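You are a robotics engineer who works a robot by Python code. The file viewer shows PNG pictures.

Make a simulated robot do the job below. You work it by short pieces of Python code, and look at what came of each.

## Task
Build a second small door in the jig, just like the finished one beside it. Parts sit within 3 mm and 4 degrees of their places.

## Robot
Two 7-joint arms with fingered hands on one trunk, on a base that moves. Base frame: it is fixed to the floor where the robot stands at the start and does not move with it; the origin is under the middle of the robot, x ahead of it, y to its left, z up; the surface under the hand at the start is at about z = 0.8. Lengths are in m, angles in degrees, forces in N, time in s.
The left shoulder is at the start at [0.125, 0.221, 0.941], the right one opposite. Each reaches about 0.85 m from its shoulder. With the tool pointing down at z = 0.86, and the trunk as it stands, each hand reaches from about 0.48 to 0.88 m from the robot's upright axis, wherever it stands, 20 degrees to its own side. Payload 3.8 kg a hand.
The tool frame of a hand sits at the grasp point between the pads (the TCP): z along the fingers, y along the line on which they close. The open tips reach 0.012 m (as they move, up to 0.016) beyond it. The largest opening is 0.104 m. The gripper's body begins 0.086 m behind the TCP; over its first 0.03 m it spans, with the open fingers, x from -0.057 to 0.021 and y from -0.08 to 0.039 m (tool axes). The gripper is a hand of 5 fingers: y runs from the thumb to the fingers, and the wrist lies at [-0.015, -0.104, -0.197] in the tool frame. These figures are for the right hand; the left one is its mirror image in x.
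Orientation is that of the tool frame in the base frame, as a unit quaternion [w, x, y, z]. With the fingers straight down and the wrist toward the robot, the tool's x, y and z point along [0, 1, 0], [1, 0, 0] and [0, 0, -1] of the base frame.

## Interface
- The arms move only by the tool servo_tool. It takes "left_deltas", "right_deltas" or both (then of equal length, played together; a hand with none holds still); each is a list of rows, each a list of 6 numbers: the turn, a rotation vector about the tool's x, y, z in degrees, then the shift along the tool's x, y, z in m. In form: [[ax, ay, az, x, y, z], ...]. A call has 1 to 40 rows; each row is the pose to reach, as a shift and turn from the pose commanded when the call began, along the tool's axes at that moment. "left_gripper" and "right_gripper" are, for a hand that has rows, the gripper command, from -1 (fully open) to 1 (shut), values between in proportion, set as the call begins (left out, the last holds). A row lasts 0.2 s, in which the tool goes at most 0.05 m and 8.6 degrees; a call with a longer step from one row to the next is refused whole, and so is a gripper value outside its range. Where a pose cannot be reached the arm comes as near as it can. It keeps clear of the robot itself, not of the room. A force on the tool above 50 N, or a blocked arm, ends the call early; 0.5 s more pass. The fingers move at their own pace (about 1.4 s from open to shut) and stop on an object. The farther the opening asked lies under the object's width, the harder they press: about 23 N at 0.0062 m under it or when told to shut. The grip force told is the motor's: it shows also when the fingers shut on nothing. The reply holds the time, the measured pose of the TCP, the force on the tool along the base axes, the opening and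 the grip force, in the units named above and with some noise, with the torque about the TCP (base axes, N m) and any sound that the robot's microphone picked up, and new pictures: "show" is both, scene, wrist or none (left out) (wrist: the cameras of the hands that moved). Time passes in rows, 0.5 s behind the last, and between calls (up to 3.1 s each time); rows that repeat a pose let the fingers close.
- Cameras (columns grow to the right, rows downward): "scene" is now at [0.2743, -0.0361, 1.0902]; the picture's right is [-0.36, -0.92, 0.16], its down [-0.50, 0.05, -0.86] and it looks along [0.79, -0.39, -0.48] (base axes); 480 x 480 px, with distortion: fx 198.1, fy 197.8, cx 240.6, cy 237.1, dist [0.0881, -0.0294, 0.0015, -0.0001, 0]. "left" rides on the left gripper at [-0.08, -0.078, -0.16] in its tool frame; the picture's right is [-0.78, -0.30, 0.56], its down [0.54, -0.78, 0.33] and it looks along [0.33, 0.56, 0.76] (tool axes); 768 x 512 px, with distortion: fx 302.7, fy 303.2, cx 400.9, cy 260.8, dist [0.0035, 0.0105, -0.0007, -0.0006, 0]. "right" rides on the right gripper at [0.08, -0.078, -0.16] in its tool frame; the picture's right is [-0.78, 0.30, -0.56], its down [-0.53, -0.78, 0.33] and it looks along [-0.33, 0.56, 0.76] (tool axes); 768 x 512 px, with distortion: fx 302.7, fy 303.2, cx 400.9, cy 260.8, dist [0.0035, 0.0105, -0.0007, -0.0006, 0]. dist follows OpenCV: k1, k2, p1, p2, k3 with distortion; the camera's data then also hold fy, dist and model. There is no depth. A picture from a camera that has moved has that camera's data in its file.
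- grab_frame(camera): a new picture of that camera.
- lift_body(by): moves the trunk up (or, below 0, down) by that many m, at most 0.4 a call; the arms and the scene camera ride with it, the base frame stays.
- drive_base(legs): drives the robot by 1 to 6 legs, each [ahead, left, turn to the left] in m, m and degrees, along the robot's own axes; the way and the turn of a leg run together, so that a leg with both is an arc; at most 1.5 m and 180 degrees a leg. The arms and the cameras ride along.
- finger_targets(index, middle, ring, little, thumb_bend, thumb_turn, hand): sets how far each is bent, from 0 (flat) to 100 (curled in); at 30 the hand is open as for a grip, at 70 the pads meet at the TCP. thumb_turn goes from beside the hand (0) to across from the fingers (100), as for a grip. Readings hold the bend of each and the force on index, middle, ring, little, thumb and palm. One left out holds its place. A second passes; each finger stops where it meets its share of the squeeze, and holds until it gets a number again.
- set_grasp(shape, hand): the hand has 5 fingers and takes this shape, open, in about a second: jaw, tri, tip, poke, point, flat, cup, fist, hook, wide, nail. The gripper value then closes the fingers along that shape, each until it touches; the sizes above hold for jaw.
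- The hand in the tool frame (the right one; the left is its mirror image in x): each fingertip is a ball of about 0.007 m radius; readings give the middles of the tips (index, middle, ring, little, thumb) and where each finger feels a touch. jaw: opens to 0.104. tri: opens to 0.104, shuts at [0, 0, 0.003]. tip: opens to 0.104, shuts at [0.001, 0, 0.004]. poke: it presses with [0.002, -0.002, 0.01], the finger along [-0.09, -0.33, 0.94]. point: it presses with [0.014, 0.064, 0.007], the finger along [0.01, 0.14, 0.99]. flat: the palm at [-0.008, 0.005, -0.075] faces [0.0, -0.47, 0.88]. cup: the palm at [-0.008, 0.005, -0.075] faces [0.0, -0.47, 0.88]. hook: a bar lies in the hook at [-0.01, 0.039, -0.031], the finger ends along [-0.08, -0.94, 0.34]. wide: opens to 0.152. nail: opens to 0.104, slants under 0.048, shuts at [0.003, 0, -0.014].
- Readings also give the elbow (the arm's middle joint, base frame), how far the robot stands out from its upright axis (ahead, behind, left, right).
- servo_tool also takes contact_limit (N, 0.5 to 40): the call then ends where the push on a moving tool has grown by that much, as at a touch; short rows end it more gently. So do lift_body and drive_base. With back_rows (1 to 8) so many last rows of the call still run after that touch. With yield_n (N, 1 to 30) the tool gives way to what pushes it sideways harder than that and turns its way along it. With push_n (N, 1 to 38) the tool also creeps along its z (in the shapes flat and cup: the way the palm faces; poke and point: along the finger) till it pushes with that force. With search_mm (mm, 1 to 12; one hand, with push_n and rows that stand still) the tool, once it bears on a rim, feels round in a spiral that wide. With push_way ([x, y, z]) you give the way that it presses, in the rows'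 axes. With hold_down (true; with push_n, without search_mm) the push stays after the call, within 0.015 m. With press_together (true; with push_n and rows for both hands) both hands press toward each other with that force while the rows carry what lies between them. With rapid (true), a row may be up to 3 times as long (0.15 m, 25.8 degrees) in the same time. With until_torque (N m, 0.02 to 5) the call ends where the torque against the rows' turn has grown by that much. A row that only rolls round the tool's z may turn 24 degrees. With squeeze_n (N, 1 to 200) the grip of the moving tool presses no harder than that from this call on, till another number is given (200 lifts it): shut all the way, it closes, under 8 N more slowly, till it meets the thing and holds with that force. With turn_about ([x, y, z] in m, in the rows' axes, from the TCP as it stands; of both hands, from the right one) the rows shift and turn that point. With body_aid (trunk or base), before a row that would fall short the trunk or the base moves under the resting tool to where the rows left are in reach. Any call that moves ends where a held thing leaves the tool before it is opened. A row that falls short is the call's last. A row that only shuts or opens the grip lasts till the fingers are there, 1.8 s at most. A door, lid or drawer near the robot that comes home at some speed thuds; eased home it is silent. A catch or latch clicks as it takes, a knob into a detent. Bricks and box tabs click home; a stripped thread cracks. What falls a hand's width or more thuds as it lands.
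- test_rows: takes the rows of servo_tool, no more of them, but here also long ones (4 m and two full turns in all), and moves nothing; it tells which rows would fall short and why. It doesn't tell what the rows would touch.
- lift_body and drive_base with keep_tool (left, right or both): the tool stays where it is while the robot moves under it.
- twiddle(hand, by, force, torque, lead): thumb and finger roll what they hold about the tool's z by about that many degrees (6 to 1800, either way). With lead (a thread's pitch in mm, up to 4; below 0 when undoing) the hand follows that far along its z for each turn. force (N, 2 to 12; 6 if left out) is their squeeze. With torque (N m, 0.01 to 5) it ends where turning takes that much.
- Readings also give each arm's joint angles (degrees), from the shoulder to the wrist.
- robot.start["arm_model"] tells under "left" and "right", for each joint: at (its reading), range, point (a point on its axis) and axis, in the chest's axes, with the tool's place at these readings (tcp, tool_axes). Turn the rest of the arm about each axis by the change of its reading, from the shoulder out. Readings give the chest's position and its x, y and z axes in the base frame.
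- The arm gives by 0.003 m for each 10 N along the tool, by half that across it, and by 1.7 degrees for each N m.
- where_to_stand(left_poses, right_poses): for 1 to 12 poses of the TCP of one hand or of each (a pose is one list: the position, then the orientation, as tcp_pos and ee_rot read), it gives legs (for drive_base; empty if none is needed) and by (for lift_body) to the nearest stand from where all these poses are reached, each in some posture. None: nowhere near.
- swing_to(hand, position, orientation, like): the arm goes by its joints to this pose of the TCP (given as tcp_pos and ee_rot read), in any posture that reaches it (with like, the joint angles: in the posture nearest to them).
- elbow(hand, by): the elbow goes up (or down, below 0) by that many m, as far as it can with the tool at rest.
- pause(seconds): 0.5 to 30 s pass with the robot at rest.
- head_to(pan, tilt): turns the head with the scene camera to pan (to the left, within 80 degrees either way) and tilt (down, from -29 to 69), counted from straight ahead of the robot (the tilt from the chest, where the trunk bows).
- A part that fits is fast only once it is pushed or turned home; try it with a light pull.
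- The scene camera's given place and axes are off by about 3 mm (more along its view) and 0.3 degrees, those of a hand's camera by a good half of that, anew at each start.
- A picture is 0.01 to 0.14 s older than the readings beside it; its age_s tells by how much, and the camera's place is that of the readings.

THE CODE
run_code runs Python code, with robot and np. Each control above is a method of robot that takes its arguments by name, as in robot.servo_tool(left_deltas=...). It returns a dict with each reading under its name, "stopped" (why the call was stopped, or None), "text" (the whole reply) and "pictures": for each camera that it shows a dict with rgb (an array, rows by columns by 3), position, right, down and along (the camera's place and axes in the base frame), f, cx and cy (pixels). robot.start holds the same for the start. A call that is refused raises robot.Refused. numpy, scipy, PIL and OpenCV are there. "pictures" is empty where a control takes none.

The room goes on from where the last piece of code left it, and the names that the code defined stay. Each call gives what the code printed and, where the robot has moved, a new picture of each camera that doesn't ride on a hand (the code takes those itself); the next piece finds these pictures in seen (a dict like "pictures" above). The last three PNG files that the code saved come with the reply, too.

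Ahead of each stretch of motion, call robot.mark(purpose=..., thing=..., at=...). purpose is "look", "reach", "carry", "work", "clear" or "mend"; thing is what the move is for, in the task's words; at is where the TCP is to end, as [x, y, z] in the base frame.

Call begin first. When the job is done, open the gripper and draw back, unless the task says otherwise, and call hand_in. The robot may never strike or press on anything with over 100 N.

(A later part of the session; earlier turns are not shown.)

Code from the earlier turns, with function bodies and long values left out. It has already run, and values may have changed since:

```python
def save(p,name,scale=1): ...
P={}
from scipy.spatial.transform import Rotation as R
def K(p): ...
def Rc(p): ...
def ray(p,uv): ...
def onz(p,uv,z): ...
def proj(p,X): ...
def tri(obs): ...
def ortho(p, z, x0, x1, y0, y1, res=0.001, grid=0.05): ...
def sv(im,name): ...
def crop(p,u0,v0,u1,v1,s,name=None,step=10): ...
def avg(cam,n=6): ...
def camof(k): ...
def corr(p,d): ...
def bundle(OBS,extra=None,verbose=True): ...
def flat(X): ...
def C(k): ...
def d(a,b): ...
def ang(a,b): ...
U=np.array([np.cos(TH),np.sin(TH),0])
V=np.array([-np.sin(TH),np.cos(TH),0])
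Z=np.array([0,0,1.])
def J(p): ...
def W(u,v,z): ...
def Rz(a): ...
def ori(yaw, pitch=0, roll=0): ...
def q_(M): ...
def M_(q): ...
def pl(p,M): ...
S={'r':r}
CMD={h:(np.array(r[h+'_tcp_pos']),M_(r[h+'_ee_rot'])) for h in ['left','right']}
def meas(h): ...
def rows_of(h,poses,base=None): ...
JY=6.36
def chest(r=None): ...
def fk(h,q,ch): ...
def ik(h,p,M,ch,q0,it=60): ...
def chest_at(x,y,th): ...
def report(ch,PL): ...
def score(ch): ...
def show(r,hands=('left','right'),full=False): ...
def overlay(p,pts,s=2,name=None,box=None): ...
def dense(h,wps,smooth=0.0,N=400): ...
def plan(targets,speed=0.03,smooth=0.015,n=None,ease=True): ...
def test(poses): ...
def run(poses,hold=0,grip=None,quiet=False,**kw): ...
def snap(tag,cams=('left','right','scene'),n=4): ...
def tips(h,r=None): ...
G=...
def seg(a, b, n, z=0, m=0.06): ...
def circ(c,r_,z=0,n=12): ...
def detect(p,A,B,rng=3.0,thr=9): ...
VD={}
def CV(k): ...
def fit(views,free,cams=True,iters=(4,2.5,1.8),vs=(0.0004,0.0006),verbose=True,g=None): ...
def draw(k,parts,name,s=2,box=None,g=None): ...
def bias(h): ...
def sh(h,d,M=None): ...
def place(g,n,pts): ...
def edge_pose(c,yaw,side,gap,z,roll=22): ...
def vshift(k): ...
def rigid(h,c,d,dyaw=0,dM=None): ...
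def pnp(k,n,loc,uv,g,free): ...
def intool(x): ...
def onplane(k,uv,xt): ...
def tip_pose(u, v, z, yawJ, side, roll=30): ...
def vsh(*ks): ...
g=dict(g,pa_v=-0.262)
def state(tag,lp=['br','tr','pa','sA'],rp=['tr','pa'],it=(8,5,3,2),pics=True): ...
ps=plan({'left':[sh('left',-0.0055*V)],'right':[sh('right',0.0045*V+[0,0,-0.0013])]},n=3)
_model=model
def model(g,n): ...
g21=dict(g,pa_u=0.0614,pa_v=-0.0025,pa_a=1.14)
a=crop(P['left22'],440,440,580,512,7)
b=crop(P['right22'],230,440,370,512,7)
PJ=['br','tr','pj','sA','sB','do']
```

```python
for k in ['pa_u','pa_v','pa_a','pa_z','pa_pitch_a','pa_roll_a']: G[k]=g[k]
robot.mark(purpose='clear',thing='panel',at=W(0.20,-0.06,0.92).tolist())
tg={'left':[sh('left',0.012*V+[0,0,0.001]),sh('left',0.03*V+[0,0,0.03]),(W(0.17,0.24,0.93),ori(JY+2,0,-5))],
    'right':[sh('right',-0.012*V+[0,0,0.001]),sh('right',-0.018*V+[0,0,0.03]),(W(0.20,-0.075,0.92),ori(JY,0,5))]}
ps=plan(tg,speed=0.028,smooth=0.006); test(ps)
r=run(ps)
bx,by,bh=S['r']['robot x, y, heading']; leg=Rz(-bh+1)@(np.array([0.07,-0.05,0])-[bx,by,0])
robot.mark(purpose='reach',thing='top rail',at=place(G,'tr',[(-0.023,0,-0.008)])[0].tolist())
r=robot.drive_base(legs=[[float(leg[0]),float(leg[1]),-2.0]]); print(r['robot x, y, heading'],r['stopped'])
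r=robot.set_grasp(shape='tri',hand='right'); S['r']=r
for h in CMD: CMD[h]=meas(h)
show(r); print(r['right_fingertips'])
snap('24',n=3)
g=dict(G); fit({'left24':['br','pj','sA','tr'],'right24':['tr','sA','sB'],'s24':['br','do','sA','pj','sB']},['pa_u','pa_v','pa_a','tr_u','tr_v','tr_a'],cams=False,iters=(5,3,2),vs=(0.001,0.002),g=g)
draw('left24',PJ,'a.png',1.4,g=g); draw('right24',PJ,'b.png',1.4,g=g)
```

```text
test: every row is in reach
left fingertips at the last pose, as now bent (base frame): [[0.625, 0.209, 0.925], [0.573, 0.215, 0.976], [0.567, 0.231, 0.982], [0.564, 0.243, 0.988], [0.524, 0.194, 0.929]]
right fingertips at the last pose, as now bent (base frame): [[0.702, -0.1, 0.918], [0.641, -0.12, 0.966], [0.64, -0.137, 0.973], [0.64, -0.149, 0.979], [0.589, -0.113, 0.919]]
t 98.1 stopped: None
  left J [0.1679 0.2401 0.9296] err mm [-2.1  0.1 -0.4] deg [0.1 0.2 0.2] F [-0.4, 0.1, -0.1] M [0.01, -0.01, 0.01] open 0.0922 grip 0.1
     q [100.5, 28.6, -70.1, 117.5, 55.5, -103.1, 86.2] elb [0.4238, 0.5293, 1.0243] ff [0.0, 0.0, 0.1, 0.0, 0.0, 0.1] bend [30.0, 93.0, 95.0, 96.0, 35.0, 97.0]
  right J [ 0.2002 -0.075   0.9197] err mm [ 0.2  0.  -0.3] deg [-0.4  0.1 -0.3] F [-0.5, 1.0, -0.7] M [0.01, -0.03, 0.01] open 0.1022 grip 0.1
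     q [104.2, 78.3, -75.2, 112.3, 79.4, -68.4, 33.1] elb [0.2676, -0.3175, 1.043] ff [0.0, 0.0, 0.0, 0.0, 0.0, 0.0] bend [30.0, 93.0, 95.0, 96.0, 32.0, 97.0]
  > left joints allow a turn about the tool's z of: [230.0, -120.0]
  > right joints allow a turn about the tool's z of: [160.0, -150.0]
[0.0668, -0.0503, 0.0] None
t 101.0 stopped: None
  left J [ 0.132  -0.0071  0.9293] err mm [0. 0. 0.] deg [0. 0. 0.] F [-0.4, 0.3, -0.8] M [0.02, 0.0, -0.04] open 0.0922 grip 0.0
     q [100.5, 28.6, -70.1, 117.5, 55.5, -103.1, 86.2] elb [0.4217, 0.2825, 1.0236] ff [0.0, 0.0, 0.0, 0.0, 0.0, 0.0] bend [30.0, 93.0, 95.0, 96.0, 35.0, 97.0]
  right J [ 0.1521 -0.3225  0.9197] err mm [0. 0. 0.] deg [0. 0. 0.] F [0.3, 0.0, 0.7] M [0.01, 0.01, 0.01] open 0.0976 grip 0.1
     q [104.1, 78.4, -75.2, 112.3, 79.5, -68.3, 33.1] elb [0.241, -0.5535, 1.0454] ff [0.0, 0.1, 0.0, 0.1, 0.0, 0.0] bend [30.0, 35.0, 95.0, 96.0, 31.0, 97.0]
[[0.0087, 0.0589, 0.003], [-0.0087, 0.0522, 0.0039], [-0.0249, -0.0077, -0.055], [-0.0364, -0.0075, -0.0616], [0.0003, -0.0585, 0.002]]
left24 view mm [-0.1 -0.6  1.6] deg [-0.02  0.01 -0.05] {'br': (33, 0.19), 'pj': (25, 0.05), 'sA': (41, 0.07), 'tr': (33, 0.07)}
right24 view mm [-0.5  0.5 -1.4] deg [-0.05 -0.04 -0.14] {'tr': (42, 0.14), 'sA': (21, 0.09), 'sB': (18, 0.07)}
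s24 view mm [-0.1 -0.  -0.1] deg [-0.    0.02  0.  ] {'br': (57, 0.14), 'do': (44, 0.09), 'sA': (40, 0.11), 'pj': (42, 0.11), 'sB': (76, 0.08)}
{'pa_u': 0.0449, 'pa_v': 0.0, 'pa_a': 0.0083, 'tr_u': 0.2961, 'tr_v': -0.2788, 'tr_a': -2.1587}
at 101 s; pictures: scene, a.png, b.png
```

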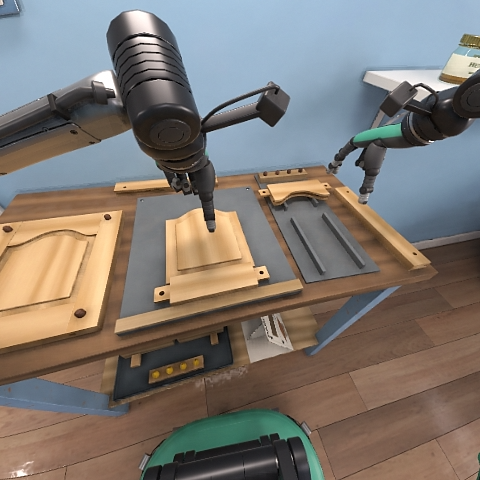

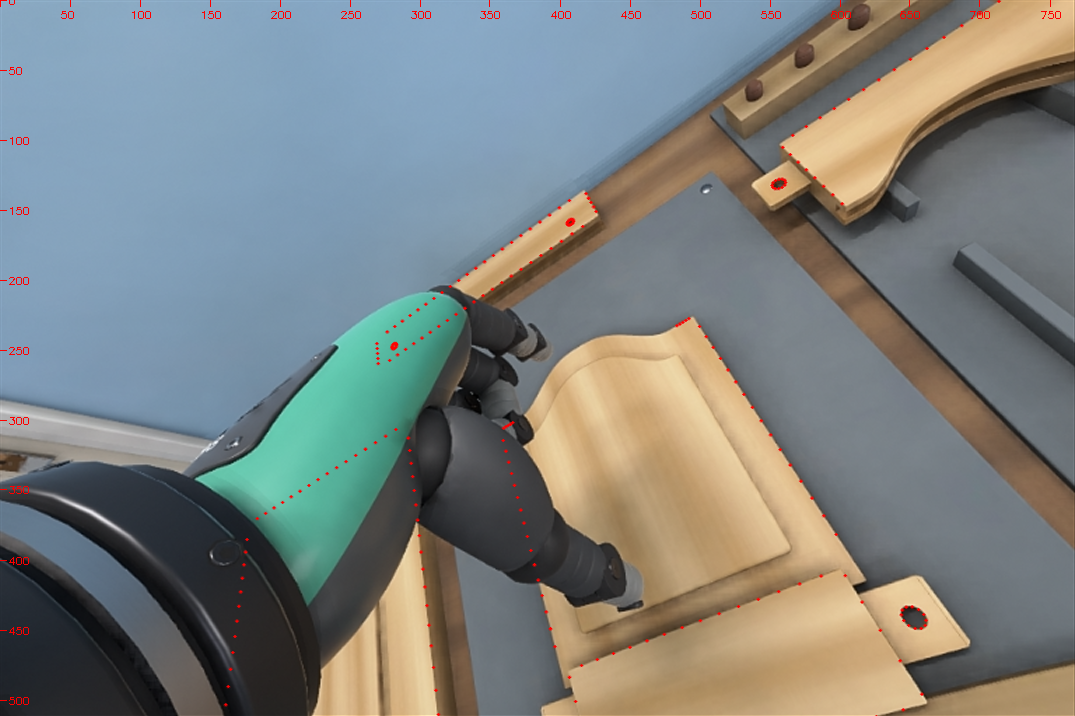

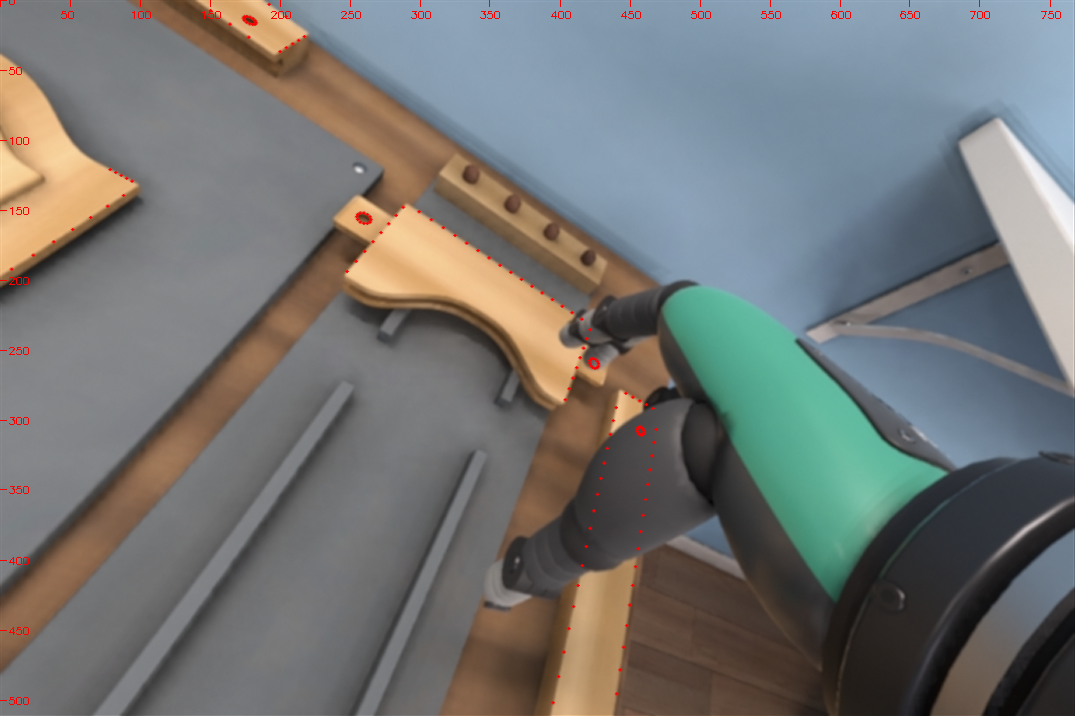

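```python
def gv(op): return float(1-2*op/0.104)
for k in ['pa_u','pa_v','pa_a','tr_u','tr_v','tr_a']: G[k]=g[k]
pt=place(G,'tr',[(-0.0235,0,-0.0075)])[0]; Mt=ori(JY+G['tr_a'])
robot.mark(purpose='reach',thing='top rail',at=pt.tolist())
tg={'right':[(pt+[0,0,0.05]-0.006*U,Mt),(pt+[0,0,0.02],Mt),(pt,Mt)],'left':[(W(0.20,0.19,0.91),ori(JY,-5,-15))]}
ps=plan(tg,n=11,smooth=0.008); test(ps)
r=run(ps,hold=1,grip={'right':gv(0.074)})
print(J(tips('right')))
snap('25',('left','right'),2)
g=dict(G); fit({'left25':['br','pj','sA','tr'],'right25':['tr','sA']},[],cams=False,iters=(5,3,2),vs=(0.0015,0.003),g=g); vsh('left25','right25')
draw('left25',PJ,'a.png',1.4,g=g); draw('right25',PJ,'b.png',1.4,g=g)
```

```text
test: every row is in reach
left fingertips at the last pose, as now bent (base frame): [[0.672, 0.162, 0.904], [0.613, 0.177, 0.954], [0.607, 0.194, 0.958], [0.605, 0.207, 0.962], [0.556, 0.149, 0.915]]
right fingertips at the last pose, as now bent (base frame): [[0.797, -0.289, 0.832], [0.798, -0.307, 0.831], [0.733, -0.328, 0.89], [0.733, -0.339, 0.897], [0.679, -0.306, 0.833]]
t 104.1 stopped: None
  right J [ 0.2729 -0.2794  0.8329] err mm [ 0.3 -1.4 -1.3] deg [ 0.3 -0.2  0.1] F [-0.1, -1.1, 0.0] M [0.0, -0.01, 0.01] open 0.0728 grip 0.0
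     q [97.6, 53.3, -80.4, 89.2, 64.5, -61.6, 35.9] elb [0.3516, -0.489, 1.0187] ff [0.0, 0.0, 0.1, 0.1, 0.1, 0.0] bend [42.0, 41.0, 95.0, 96.0, 42.0, 99.0]
  left J [0.1998 0.1902 0.9101] err mm [-0.2  0.2  0.1] deg [ 0.1 -0.2 -0. ] F [1.1, 0.6, 0.9] M [-0.01, 0.03, 0.01] open 0.0922 grip 0.1
     q [86.4, 67.0, -56.8, 117.7, 71.3, -77.6, 59.8] elb [0.2897, 0.4267, 1.0108] ff [0.0, 0.0, 0.1, 0.0, 0.0, 0.0] bend [30.0, 93.0, 95.0, 96.0, 35.0, 97.0]
  > left joints allow a turn about the tool's z of: [200.0, -150.0]
  > right joints allow a turn about the tool's z of: [120.0, -90.0]
[[ 0.3164 -0.2718  0.8289]
 [ 0.3159 -0.2906  0.829 ]
 [ 0.2641 -0.3042  0.8878]
 [ 0.2638 -0.3157  0.8943]
 [ 0.2267 -0.2781  0.8294]]
left25 view mm [0.8 0.4 1.3] deg [ 0.04  0.11 -0.07] {'br': (2, 0.07), 'pj': (27, 0.07), 'sA': (78, 0.12)}
right25 view mm [-1.7  0.1 -1.8] deg [-0.05  0.04  0.04] {'tr': (38, 0.17)}
{}
view shifts J [array([ 0.1, -0.4, -1.6]), array([-1.5,  1.9,  0.4])]
at 104 s; pictures: scene, a.png, b.png
```

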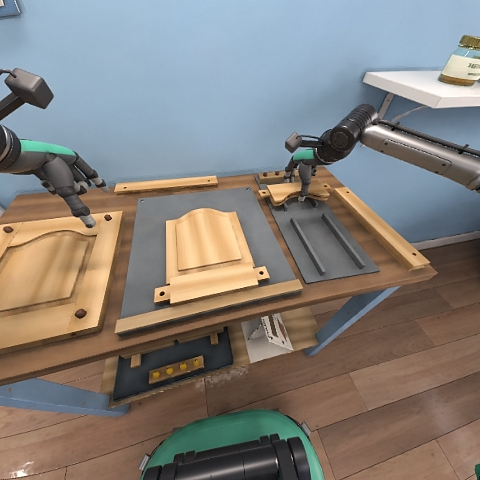

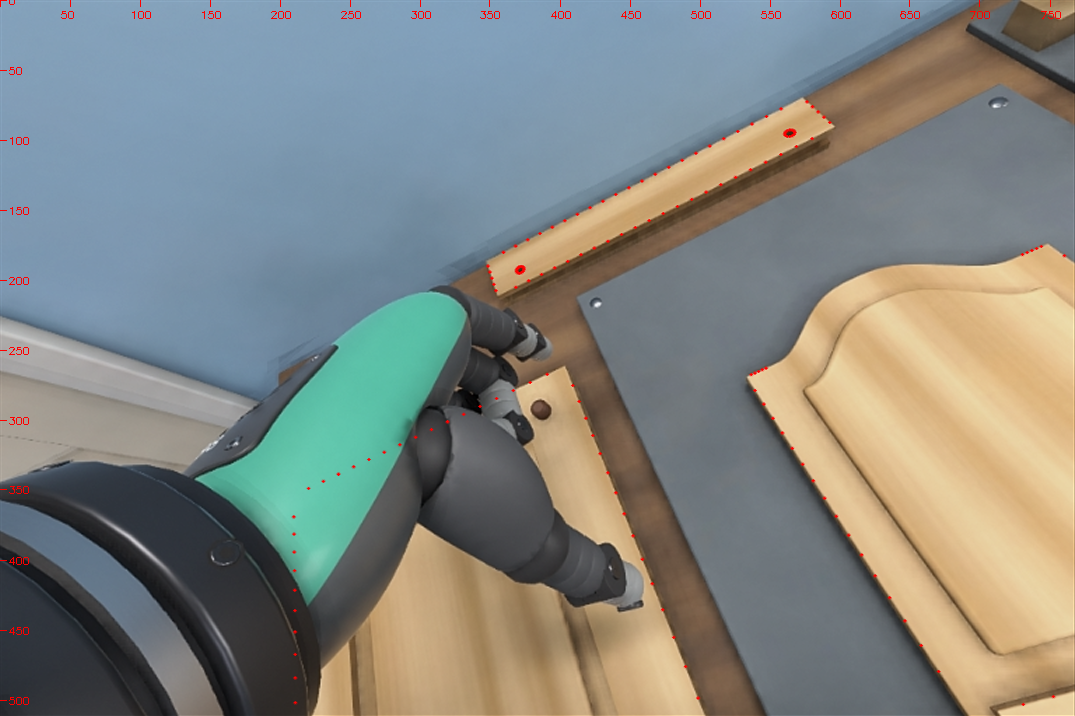

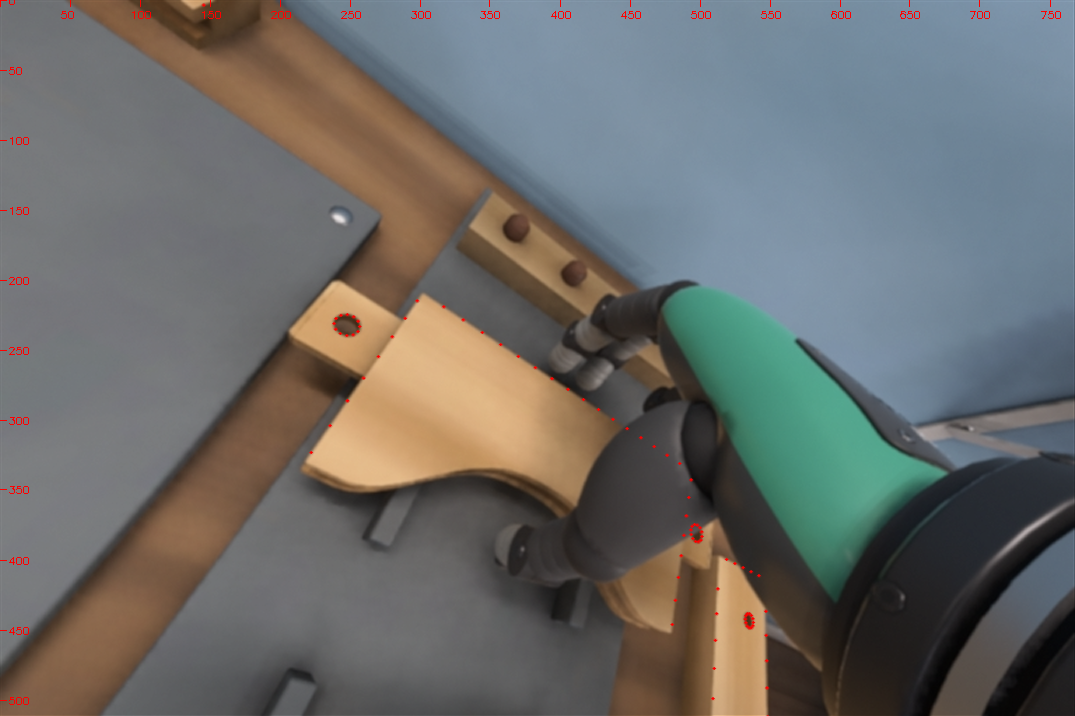

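```python
r=run({'right':[sh('right',[0,0,0.003]+0.001*V)]},hold=5,grip={'right':1},squeeze_n=14)
print(J(tips('right')),r['right_fingertips'])
robot.mark(purpose='carry',thing='top rail',at=W(0.297,0,0.826).tolist())
r=run(plan({'right':[sh('right',[0,0,0.02]+0.004*V)]},n=4))
snap('26',('right','scene'),2)
TF=['tr_u','tr_v','tr_a','tr_z','tr_pitch_a','tr_roll_a']
g=dict(G,tr_z=G['tr_z']+0.02,tr_v=G['tr_v']+0.004,tr_pitch_a=0,tr_roll_a=0)
VD['right26']=np.array([-0.0005,0,-0.0014,0,0,0])
fit({'right26':['tr','sA','sB'],'s26':['tr','br','do','sA','sB']},TF,cams=False,iters=(8,5,3,2),vs=(0.001,0.002),g=g)
draw('right26',PJ,'a.png',1.4,g=g); draw('s26',PJ,'b.png',6,(230,130,400,250),g=g)
```

```text
t 107.9 stopped: None
  right J [ 0.2737 -0.278   0.8369] err mm [ 1.1 -1.  -0.3] deg [ 0.3 -0.2  0.1] F [-1.3, 0.2, -0.4] M [0.02, -0.02, -0.01] open 0.0433 grip 14.2
     q [97.8, 53.1, -80.2, 89.1, 64.7, -61.9, 35.7] elb [0.3505, -0.4907, 1.0172] ff [1.3, 2.0, 0.0, 0.0, 3.5, 0.0] bend [55.0, 55.0, 95.0, 96.0, 52.0, 100.0]
  > left_mean force: [0.05, -0.06, -0.04]
  > right_mean force: [0.02, 0.01, -0.16]
  > right_touch: [[0.009, 0.0207, 0.0029], [-0.009, 0.0206, 0.0041], -, -, [0.0004, -0.0239, 0.002]]
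  > right joints allow a turn about the tool's z of: [120.0, -90.0]
[[ 0.3017 -0.2704  0.8341]
 [ 0.3003 -0.2887  0.8329]
 [ 0.265  -0.3023  0.8928]
 [ 0.2646 -0.3143  0.8983]
 [ 0.2428 -0.2767  0.8333]] [[0.0086, 0.0277, 0.003], [-0.0098, 0.027, 0.0041], [-0.0244, -0.0075, -0.056], [-0.0364, -0.0075, -0.0616], [0.0001, -0.0309, 0.0035]]
t 109.0 stopped: None
  right J [ 0.2732 -0.2745  0.8559] err mm [ 0.6 -1.5 -1.3] deg [ 0.3 -0.2  0.1] F [-0.5, 0.4, -1.2] M [0.02, -0.01, -0.03] open 0.0396 grip 14.4
     q [99.4, 52.7, -79.0, 89.5, 65.5, -64.5, 35.6] elb [0.3519, -0.4865, 1.0224] ff [6.7, 6.4, 0.0, 0.1, 12.4, 0.1] bend [55.0, 55.0, 100.0, 100.0, 54.0, 100.0]
  > right_touch: [[0.008, 0.0222, 0.0039], [-0.0082, 0.0222, 0.0032], -, -, [0.0002, -0.0242, 0.0]]
  > right joints allow a turn about the tool's z of: [120.0, -90.0]
right26 view mm [ 0.   0.4 -1. ] deg [-0.03  0.04 -0.04] {'tr': (41, 0.14), 'sA': (13, 0.07), 'sB': (24, 0.07)}
s26 view mm [ 0.1 -0.1 -0.1] deg [-0.01  0.01  0.01] {'tr': (45, 0.15), 'br': (58, 0.11), 'do': (42, 0.06), 'sA': (78, 0.13), 'sB': (78, 0.06)}
{'tr_u': 0.2947, 'tr_v': -0.2736, 'tr_a': -2.0565, 'tr_z': 0.8617, 'tr_pitch_a': -2.7033, 'tr_roll_a': -2.207}
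at 109 s; pictures: scene, a.png, b.png
```

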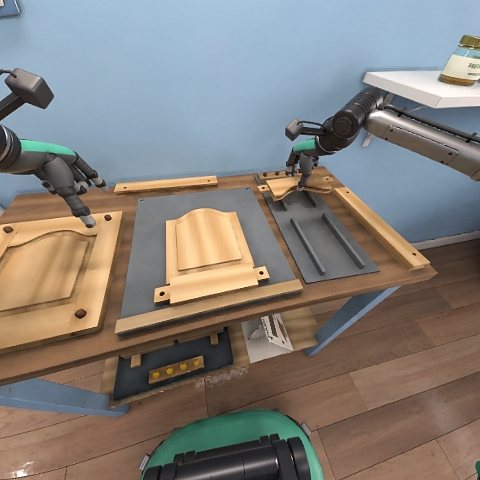

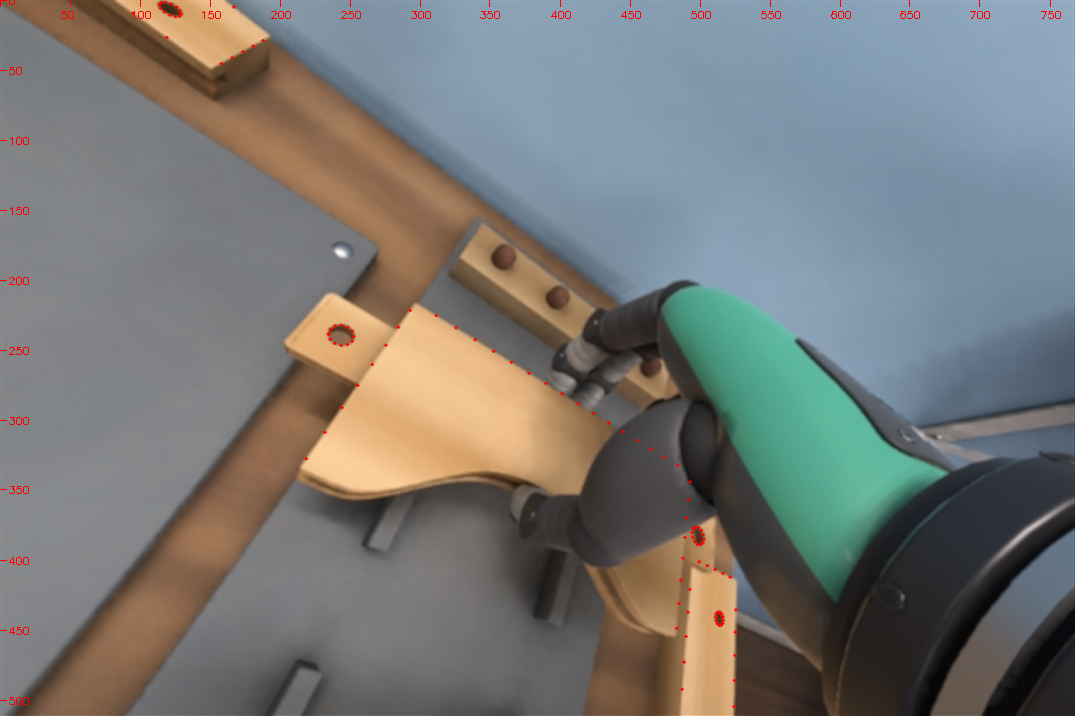

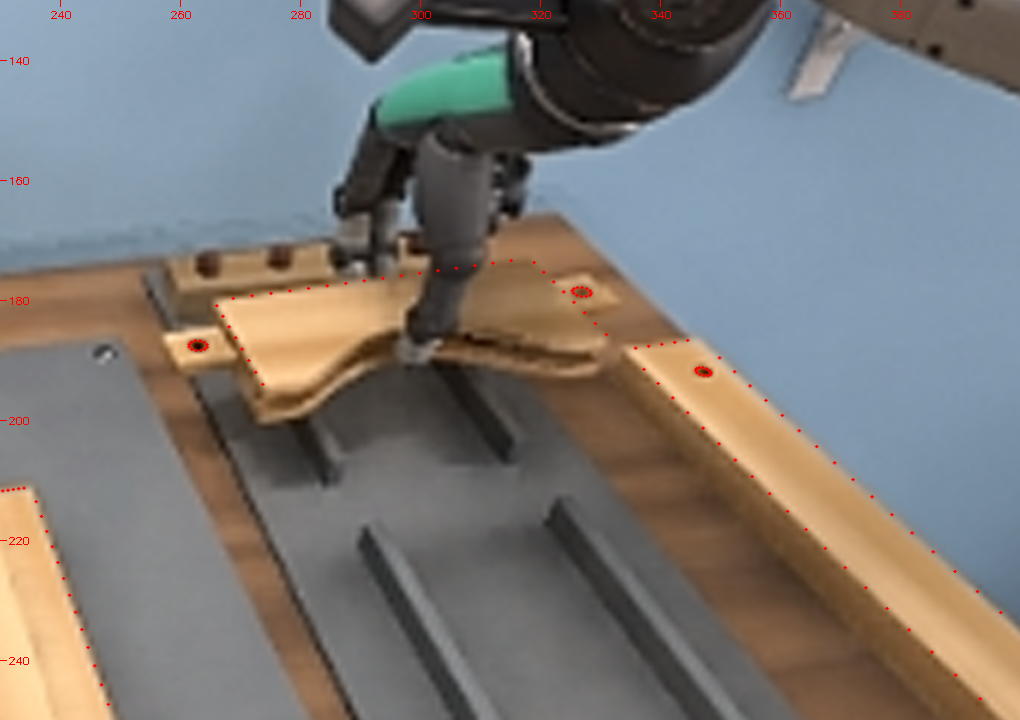

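```python
BJ=np.array([U,V,Z]).T
def ppose(g,n):
    return W(g[n+'_u'],g[n+'_v'],g[n+'_z']), BJ@R.from_euler('ZYX',[g[n+'_a'],-g.get(n+'_pitch_a',0),g.get(n+'_roll_a',0)],degrees=True).as_matrix()
def hand_for(h,g,n,u,v,z,a,pitch=0,roll=0):
    p0,M0=ppose(g,n); p1,M1=ppose({n+'_u':u,n+'_v':v,n+'_z':z,n+'_a':a,n+'_pitch_a':pitch,n+'_roll_a':roll},n)
    dM=M1@M0.T; p,M=meas(h); return p1+dM@(p-p0),dM@M
robot.mark(purpose='carry',thing='top rail',at=hand_for('right',g,'tr',0.321,-0.0005,0.832,-0.08)[0].tolist())
tg={'right':[hand_for('right',g,'tr',0.308,-0.15,0.868,-1),hand_for('right',g,'tr',0.321,-0.02,0.86,-0.08),hand_for('right',g,'tr',0.321,-0.0005,0.840,-0.08)]}
ps=plan(tg,speed=0.03,smooth=0.012); test(ps)
r=run(ps,hold=1)
snap('27',n=2)
g.update(tr_u=0.321,tr_v=0,tr_z=0.84,tr_a=0,tr_pitch_a=0,tr_roll_a=0)
VD['right27']=np.array([-0.0005,0,-0.0014,0,0,0]); VD['left27']=VD['left25'].copy()
fit({'right27':['tr','sA','pj','do'],'left27':['tr','pj','sA','br'],'s27':['tr','br','do','sA','sB','pj']},TF,cams=False,iters=(8,5,3,2),vs=(0.001,0.002),g=g)
draw('right27',PJ,'a.png',1.4,g=g); draw('left27',PJ,'b.png',1.4,g=g)
```

```text
test: every row is in reach
right fingertips at the last pose, as now bent (base frame): [[0.761, -0.014, 0.831], [0.762, -0.03, 0.831], [0.729, -0.053, 0.897], [0.73, -0.065, 0.902], [0.708, -0.027, 0.829]]
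t 112.4 stopped: None
  right J [ 0.3006 -0.0033  0.8333] err mm [ 0.7 -1.4  0.2] deg [-0.1 -0.  -0.1] F [0.1, -0.6, -1.1] M [0.01, -0.01, 0.01] open 0.0397 grip 14.0
     q [100.4, 17.5, -85.1, 79.2, 51.2, -68.6, 61.8] elb [0.4424, -0.3343, 1.0143] ff [6.6, 6.1, 0.0, 0.0, 12.4, 0.0] bend [55.0, 55.0, 100.0, 100.0, 54.0, 100.0]
  > right_touch: [[0.0084, 0.0219, 0.0039], [-0.0079, 0.0224, 0.0035], -, -, [0.0006, -0.0246, -0.0002]]
  > right joints allow a turn about the tool's z of: [70.0, -90.0]
right27 view mm [-0.8 -0.4 -1.7] deg [-0.3   0.07 -0.14] {'tr': (41, 0.13), 'sA': (58, 0.07), 'pj': (12, 0.23)}
left27 view mm [ 1.2 -0.1  1.2] deg [-0.02  0.03 -0.02] {'tr': (44, 0.35), 'pj': (26, 0.08), 'sA': (59, 0.13), 'br': (2, 0.22)}
s27 view mm [-0.1  0.1 -0. ] deg [0.02 0.03 0.  ] {'tr': (50, 0.32), 'br': (57, 0.13), 'do': (40, 0.11), 'sA': (54, 0.14), 'sB': (67, 0.09), 'pj': (42, 0.1)}
{'tr_u': 0.3228, 'tr_v': -0.0023, 'tr_a': -0.3846, 'tr_z': 0.8385, 'tr_pitch_a': -0.6976, 'tr_roll_a': 0.1564}
at 113 s; pictures: scene, a.png, b.png
```

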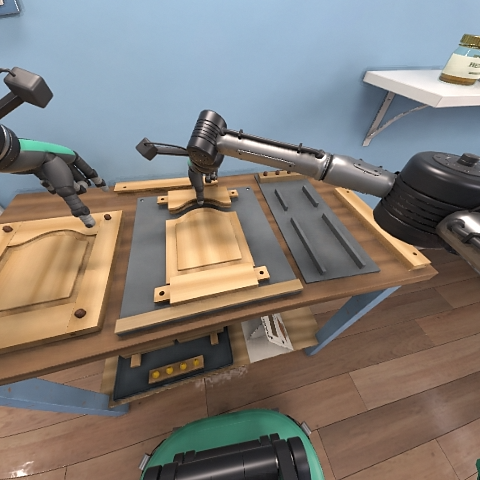

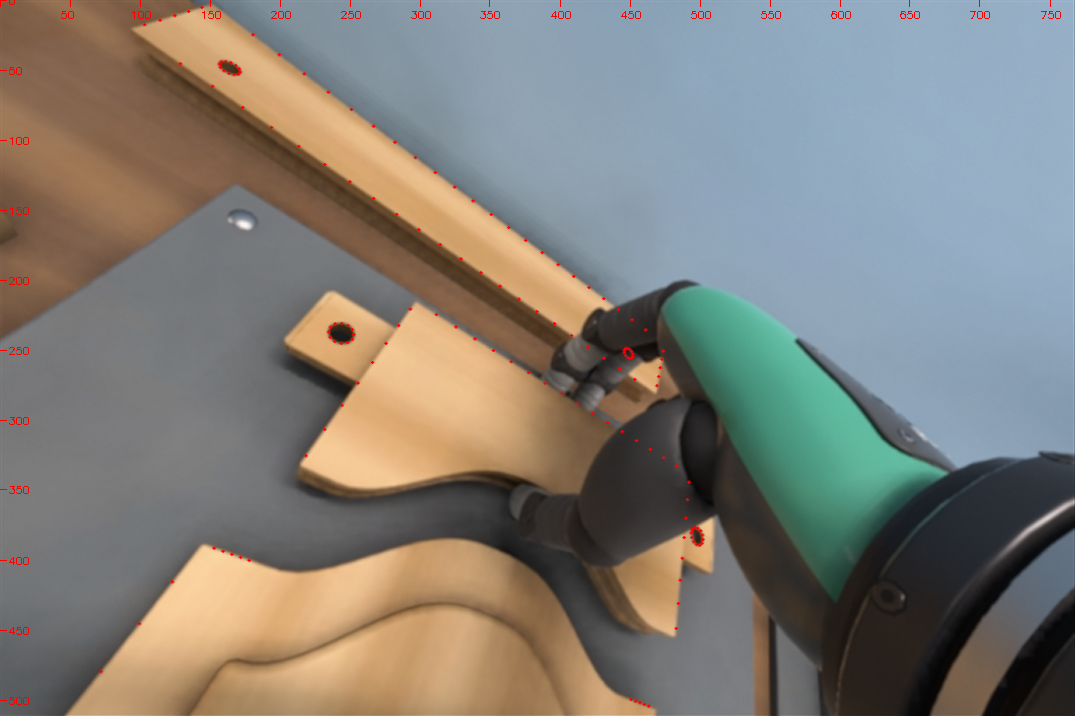

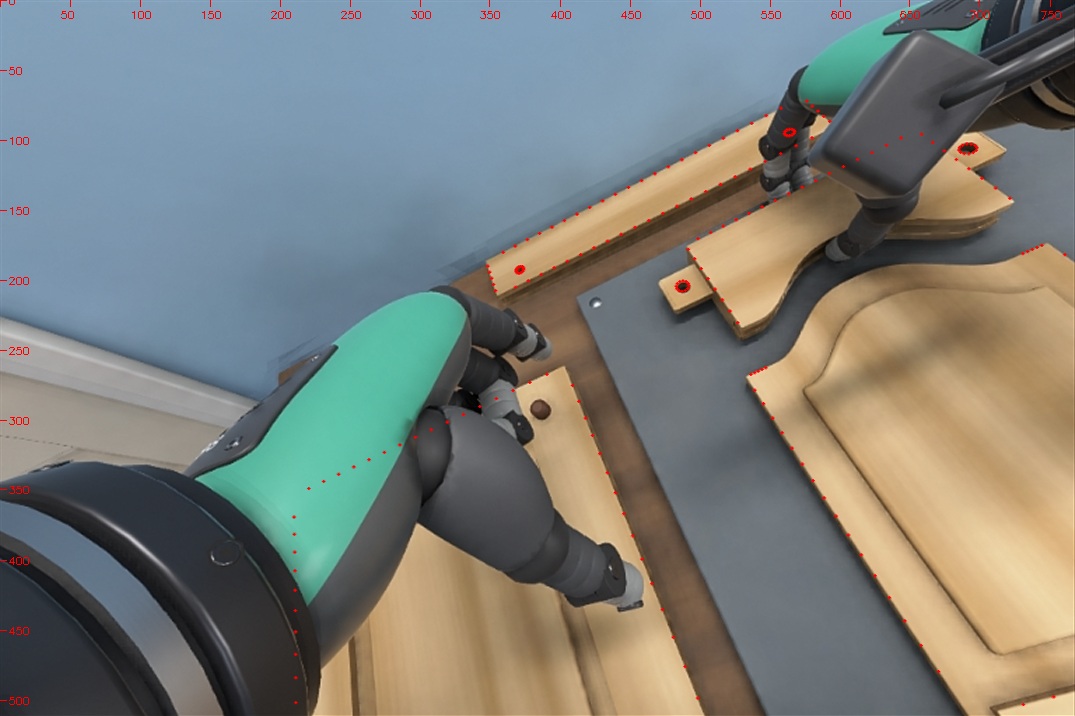

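```python
def delta_to(h,g,n,*a,**k):
    # the target with the arm's present offset between command and reading carried along
    p,M=hand_for(h,g,n,*a,**k); pm,Mm=meas(h); return p+(CMD[h][0]-pm), M@Mm.T@CMD[h][1]
r=run(plan({'right':[delta_to('right',g,'tr',0.3215,-0.0005,0.8312,-0.08)]},n=4),contact_limit=4)
robot.mark(purpose='clear',thing='top rail',at=(CMD['right'][0]+[0,0,0.03]).tolist())
r=run({'right':[CMD['right']]},hold=1,grip={'right':gv(0.056)})
print(J(tips('right')))
r=run(plan({'right':[sh('right',[0,0,0.012]),sh('right',[0,0,0.034]-0.02*V-0.01*U)]},n=4,smooth=0.004))
r=robot.set_grasp(shape='tip',hand='right'); S['r']=r
snap('28',n=2)
g=dict(G,tr_u=0.3215,tr_v=0,tr_z=0.8318,tr_a=0,tr_pitch_a=0,tr_roll_a=0)
VD['right28']=VD['right27'].copy(); VD['left28']=VD['left27'].copy()
fit({'right28':['tr','sA','pj'],'left28':['tr','pj','sA','br'],'s28':['tr','br','do','sA','sB','pj']},['tr_u','tr_v','tr_a'],cams=False,iters=(5,3,2),vs=(0.001,0.002),g=g)
draw('right28',PJ,'a.png',1.4,g=g); draw('left28',PJ,'b.png',1.4,g=g)
```

```text
t 115.9 stopped: None
  right J [ 0.2992 -0.0016  0.8261] err mm [ 0.6 -1.4  0.6] deg [-0.   0.1 -0.5] F [0.7, 0.5, 0.3] M [-0.03, 0.03, 0.01] open 0.0387 grip 13.7
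     q [99.7, 17.5, -85.6, 79.8, 49.8, -68.2, 62.8] elb [0.44, -0.332, 1.0106] ff [6.9, 6.3, 0.0, 0.1, 12.2, 0.0] bend [55.0, 55.0, 100.0, 100.0, 55.0, 100.0]
  > right_touch: [[0.0087, 0.0209, 0.004], [-0.0091, 0.0228, 0.0043], -, -, [0.0004, -0.0239, 0.0004]]
  > right joints allow a turn about the tool's z of: [80.0, -90.0]
t 117.6 stopped: None
  right J [ 0.2991 -0.0017  0.826 ] err mm [ 0.4 -1.5  0.5] deg [-0.1  0.2 -0.4] F [-0.1, -0.1, 1.0] M [-0.02, 0.03, -0.01] open 0.0577 grip 0.0
     q [99.7, 17.5, -85.6, 79.7, 49.9, -68.2, 62.7] elb [0.44, -0.332, 1.0106] ff [0.0, 0.0, 0.1, 0.0, 1.7, 0.1] bend [48.0, 48.0, 96.0, 96.0, 47.0, 100.0]
  > left_mean force: [-0.07, -0.02, -0.06]
  > right_mean force: [0.76, 0.06, 0.79]
  > right_touch: [-, -, -, -, [0.0018, -0.0444, 0.0053]]
  > right joints allow a turn about the tool's z of: [80.0, -90.0]
[[ 0.3343  0.0063  0.8239]
 [ 0.3341 -0.0106  0.8232]
 [ 0.2901 -0.0289  0.8815]
 [ 0.2869 -0.0403  0.886 ]
 [ 0.262  -0.001   0.8206]]
t 119.1 stopped: None
  right J [ 0.2892 -0.0206  0.8614] err mm [ 0.5 -0.4  1.9] deg [ 0.1  0.1 -0.1] F [-0.2, -0.2, 0.5] M [0.02, -0.01, 0.01] open 0.0555 grip 0.0
     q [101.8, 22.1, -82.9, 85.0, 52.4, -71.3, 60.8] elb [0.4361, -0.3563, 1.0232] ff [0.0, 0.1, 0.0, 0.1, 0.0, 0.1] bend [48.0, 48.0, 95.0, 96.0, 48.0, 100.0]
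  > right joints allow a turn about the tool's z of: [80.0, -100.0]
right28 view mm [-0.7  0.8 -2.3] deg [-0.17  0.11 -0.16] {'tr': (36, 0.09), 'sA': (64, 0.09), 'pj': (15, 0.23)}
left28 view mm [0.8 0.2 1.2] deg [ 0.03  0.11 -0.05] {'tr': (38, 0.09), 'pj': (27, 0.1), 'sA': (72, 0.12), 'br': (2, 0.11)}
s28 view mm [-0.1  0.1 -0. ] deg [0.01 0.02 0.  ] {'tr': (52, 0.08), 'br': (58, 0.12), 'do': (42, 0.11), 'sA': (62, 0.11), 'sB': (78, 0.07), 'pj': (42, 0.08)}
{'tr_u': 0.3208, 'tr_v': -0.0008, 'tr_a': 0.241}
at 120 s; pictures: scene, a.png, b.png
```

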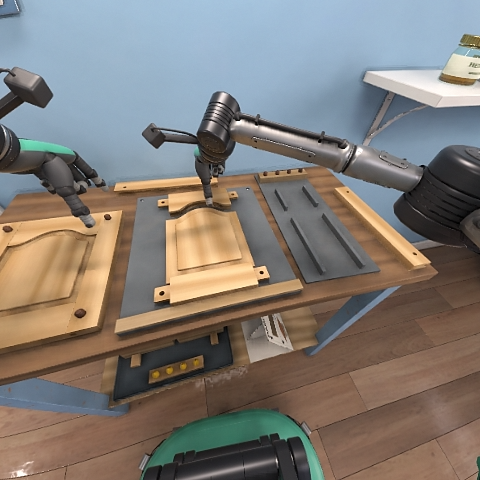

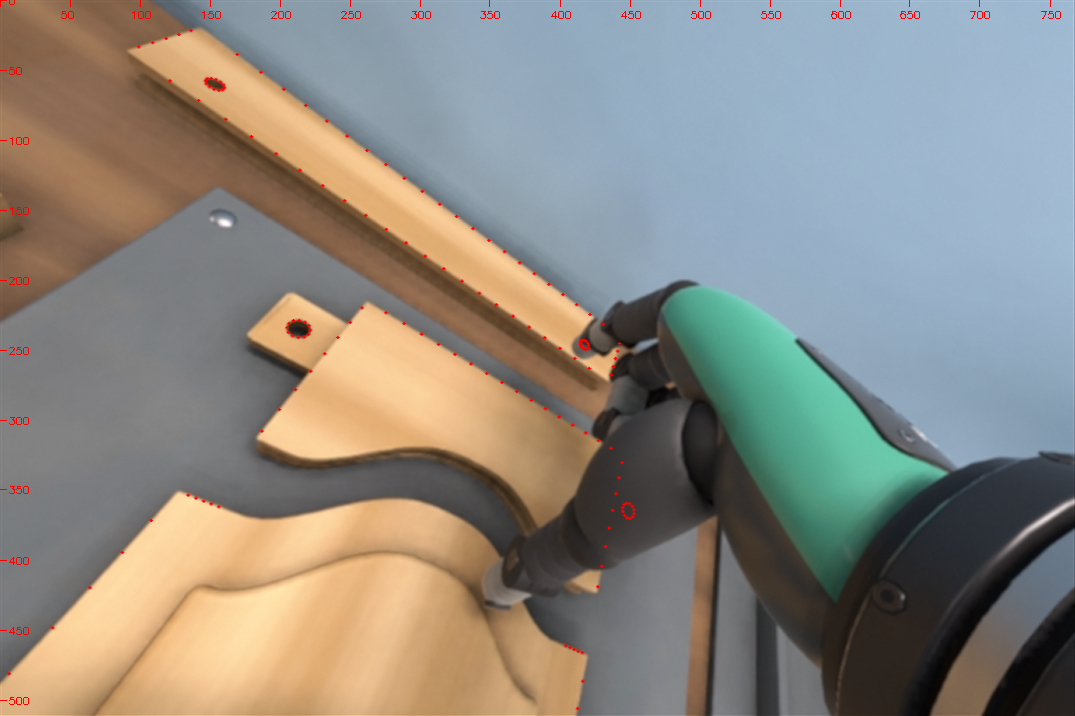

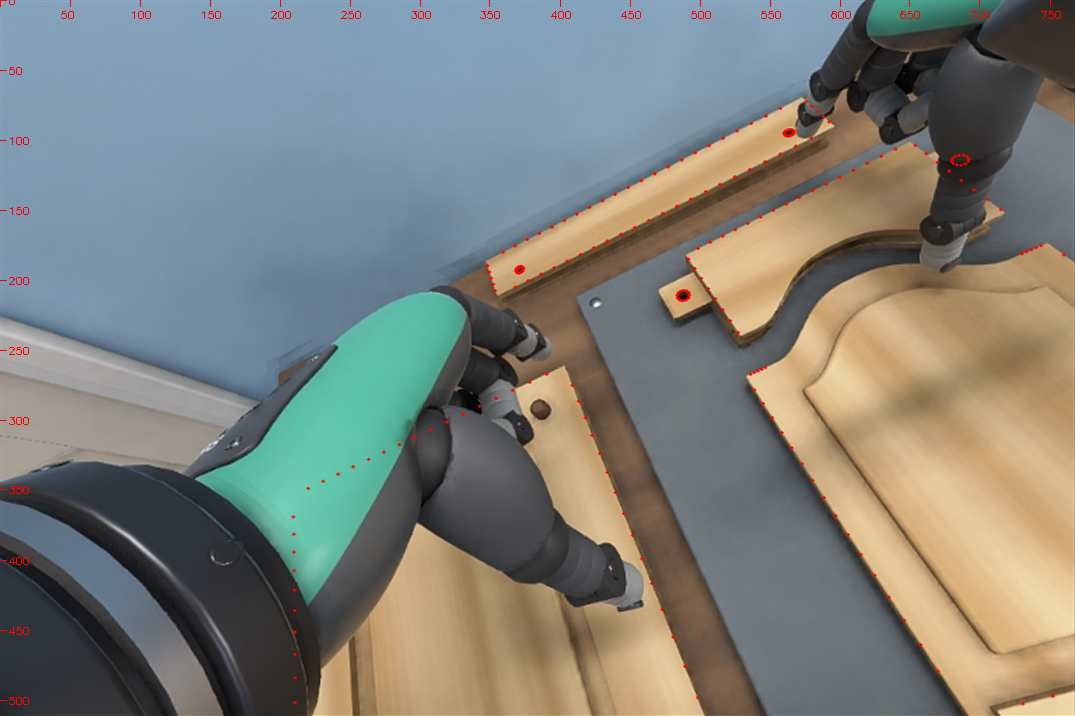

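```python
for k in TF: G[k]=g[k]
def idx_pose(u,v,z,side,pitch=-12,roll=20):
    M=ori(JY,pitch,-roll*side); return W(u,v,z)-M@np.array([0,0.058,0.002]),M
robot.mark(purpose='reach',thing='top rail',at=idx_pose(0.336,-0.062,0.823,-1)[0].tolist())
tg={'right':[idx_pose(0.339,-0.062,0.855,-1),idx_pose(0.337,-0.062,0.8225,-1)],
    'left':[idx_pose(0.335,0.085,0.865,1),idx_pose(0.337,0.062,0.85,1),idx_pose(0.337,0.062,0.824,1)]}
ps=plan(tg,n=10,smooth=0.008); test(ps)
r=run(ps)
for h in CMD: print(h,J(tips(h)[[0,4]]))
robot.mark(purpose='work',thing='top rail',at=idx_pose(0.298,-0.062,0.823,-1)[0].tolist())
r=run(plan({h:[sh(h,-0.034*U)] for h in CMD},n=8),contact_limit=6)
for h in CMD: print(h,J(tips(h)[[0,4]]))
def meas_tr(tag,u0,free=['tr_u','tr_v','tr_a'],it=(8,5,3,2)):
    snap(tag,n=2); g['tr_u']=u0
    VD['right'+tag]=np.array([-0.0005,0,-0.0015,0,0,0]); VD['left'+tag]=np.array([0.0005,0,0.001,0,0,0])
    fit({'right'+tag:['tr','sA','pk'],'left'+tag:['tr','pk','sA'],'s'+tag:['tr','br','do','sA','sB','pk']},free,cams=False,iters=it,vs=(0.001,0.002),g=g)
    draw('right'+tag,PK,'a.png',1.4,g=g); draw('left'+tag,PK,'b.png',1.4,g=g)
_model2=model
def model(g,n):
    if n=='pk':   # sides only
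        w=g['Wp']/2;Lp=g['Lp']; E=[seg((0.012,-w),(Lp-0.005,-w),16),seg((Lp-0.005,w),(0.012,w),16)]
        p=np.concatenate([e[0] for e in E]); d=np.concatenate([e[1] for e in E]); return place(g,'pa',p),place(g,'pa',p+0.0005*d)
    return _model2(g,n)
PK=['br','tr','pk','sA','sB','do']
meas_tr('29',0.298)
```

```text
test: every row is in reach
left fingertips at the last pose, as now bent (base frame): [[0.765, 0.044, 0.825], [0.711, 0.064, 0.879], [0.706, 0.081, 0.882], [0.704, 0.094, 0.885], [0.651, 0.032, 0.85]]
right fingertips at the last pose, as now bent (base frame): [[0.779, -0.08, 0.823], [0.73, -0.111, 0.878], [0.73, -0.129, 0.881], [0.73, -0.142, 0.884], [0.665, -0.093, 0.847]]
t 123.4 stopped: None
  right J [ 0.2803 -0.0638  0.8379] err mm [-0.3 -1.1  1.5] deg [0.2 0.1 0.1] F [0.6, 0.2, 1.0] M [0.01, 0.02, 0.01] open 0.0921 grip 0.1
     q [94.8, 28.7, -74.0, 77.0, 74.1, -67.4, 48.6] elb [0.4203, -0.3909, 0.9946] ff [0.1, 0.0, 0.1, 0.1, 0.1, 0.1] bend [32.0, 93.0, 95.0, 96.0, 33.0, 97.0]
  left J [0.2802 0.0636 0.8395] err mm [-0.4  0.9  1.6] deg [ 0.4  0.3 -0.1] F [0.0, 0.6, 0.9] M [0.02, -0.02, 0.01] open 0.0922 grip 0.1
     q [87.4, 37.6, -64.9, 89.0, 63.9, -74.4, 61.6] elb [0.3936, 0.3262, 0.9752] ff [0.0, 0.1, 0.1, 0.1, 0.0, 0.0] bend [30.0, 93.0, 95.0, 96.0, 35.0, 97.0]
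  > left joints allow a turn about the tool's z of: [110.0, -90.0]
  > right joints allow a turn about the tool's z of: [80.0, -80.0]
left [[0.3368 0.0628 0.8253]
 [0.2228 0.0632 0.851 ]]
right [[ 0.3368 -0.0636  0.8244]
 [ 0.222  -0.0627  0.8488]]
t 125.4 stopped: None
  left J [0.2471 0.0638 0.8377] err mm [ 0.4  1.1 -0.2] deg [ 0.4 -0.  -0.1] F [1.1, -0.7, 0.0] M [0.01, -0.02, 0.03] open 0.0972 grip 0.2
     q [86.5, 41.9, -65.6, 98.4, 63.5, -75.4, 67.1] elb [0.3812, 0.3425, 0.971] ff [0.2, 0.0, 0.0, 0.1, 0.0, 0.0] bend [30.0, 93.0, 95.0, 96.0, 35.0, 97.0]
  right J [ 0.2469 -0.0619  0.8384] err mm [0.3 0.8 2. ] deg [0.1 0.  0.1] F [-0.2, 1.2, -0.6] M [-0.02, 0.02, 0.03] open 0.0921 grip 0.0
     q [94.7, 34.5, -75.3, 87.9, 73.4, -67.7, 54.5] elb [0.408, -0.4193, 0.9936] ff [0.2, 0.1, 0.0, 0.0, 0.0, 0.0] bend [31.0, 93.0, 95.0, 96.0, 33.0, 97.0]
  > left joints allow a turn about the tool's z of: [130.0, -110.0]
  > right joints allow a turn about the tool's z of: [100.0, -100.0]
left [[0.305  0.0627 0.8246]
 [0.1895 0.0633 0.8489]]
right [[ 0.3034 -0.0617  0.825 ]
 [ 0.1886 -0.0608  0.8493]]
right29 view mm [-0.3  0.7 -1.4] deg [-0.21  0.01 -0.09] {'tr': (24, 0.08), 'sA': (74, 0.08), 'pk': (9, 0.03)}
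left29 view mm [ 0.6 -0.1 -0.3] deg [ 0.01  0.03 -0.03] {'tr': (23, 0.06), 'pk': (9, 0.03), 'sA': (78, 0.17)}
s29 view mm [-0.  -0.1 -0.1] deg [-0.    0.02  0.02] {'tr': (21, 0.13), 'br': (58, 0.14), 'do': (42, 0.1), 'sA': (57, 0.11), 'sB': (78, 0.05), 'pk': (32, 0.14)}
{'tr_u': 0.2966, 'tr_v': -0.0003, 'tr_a': 0.2237}
at 126 s; pictures: scene, a.png, b.png
```

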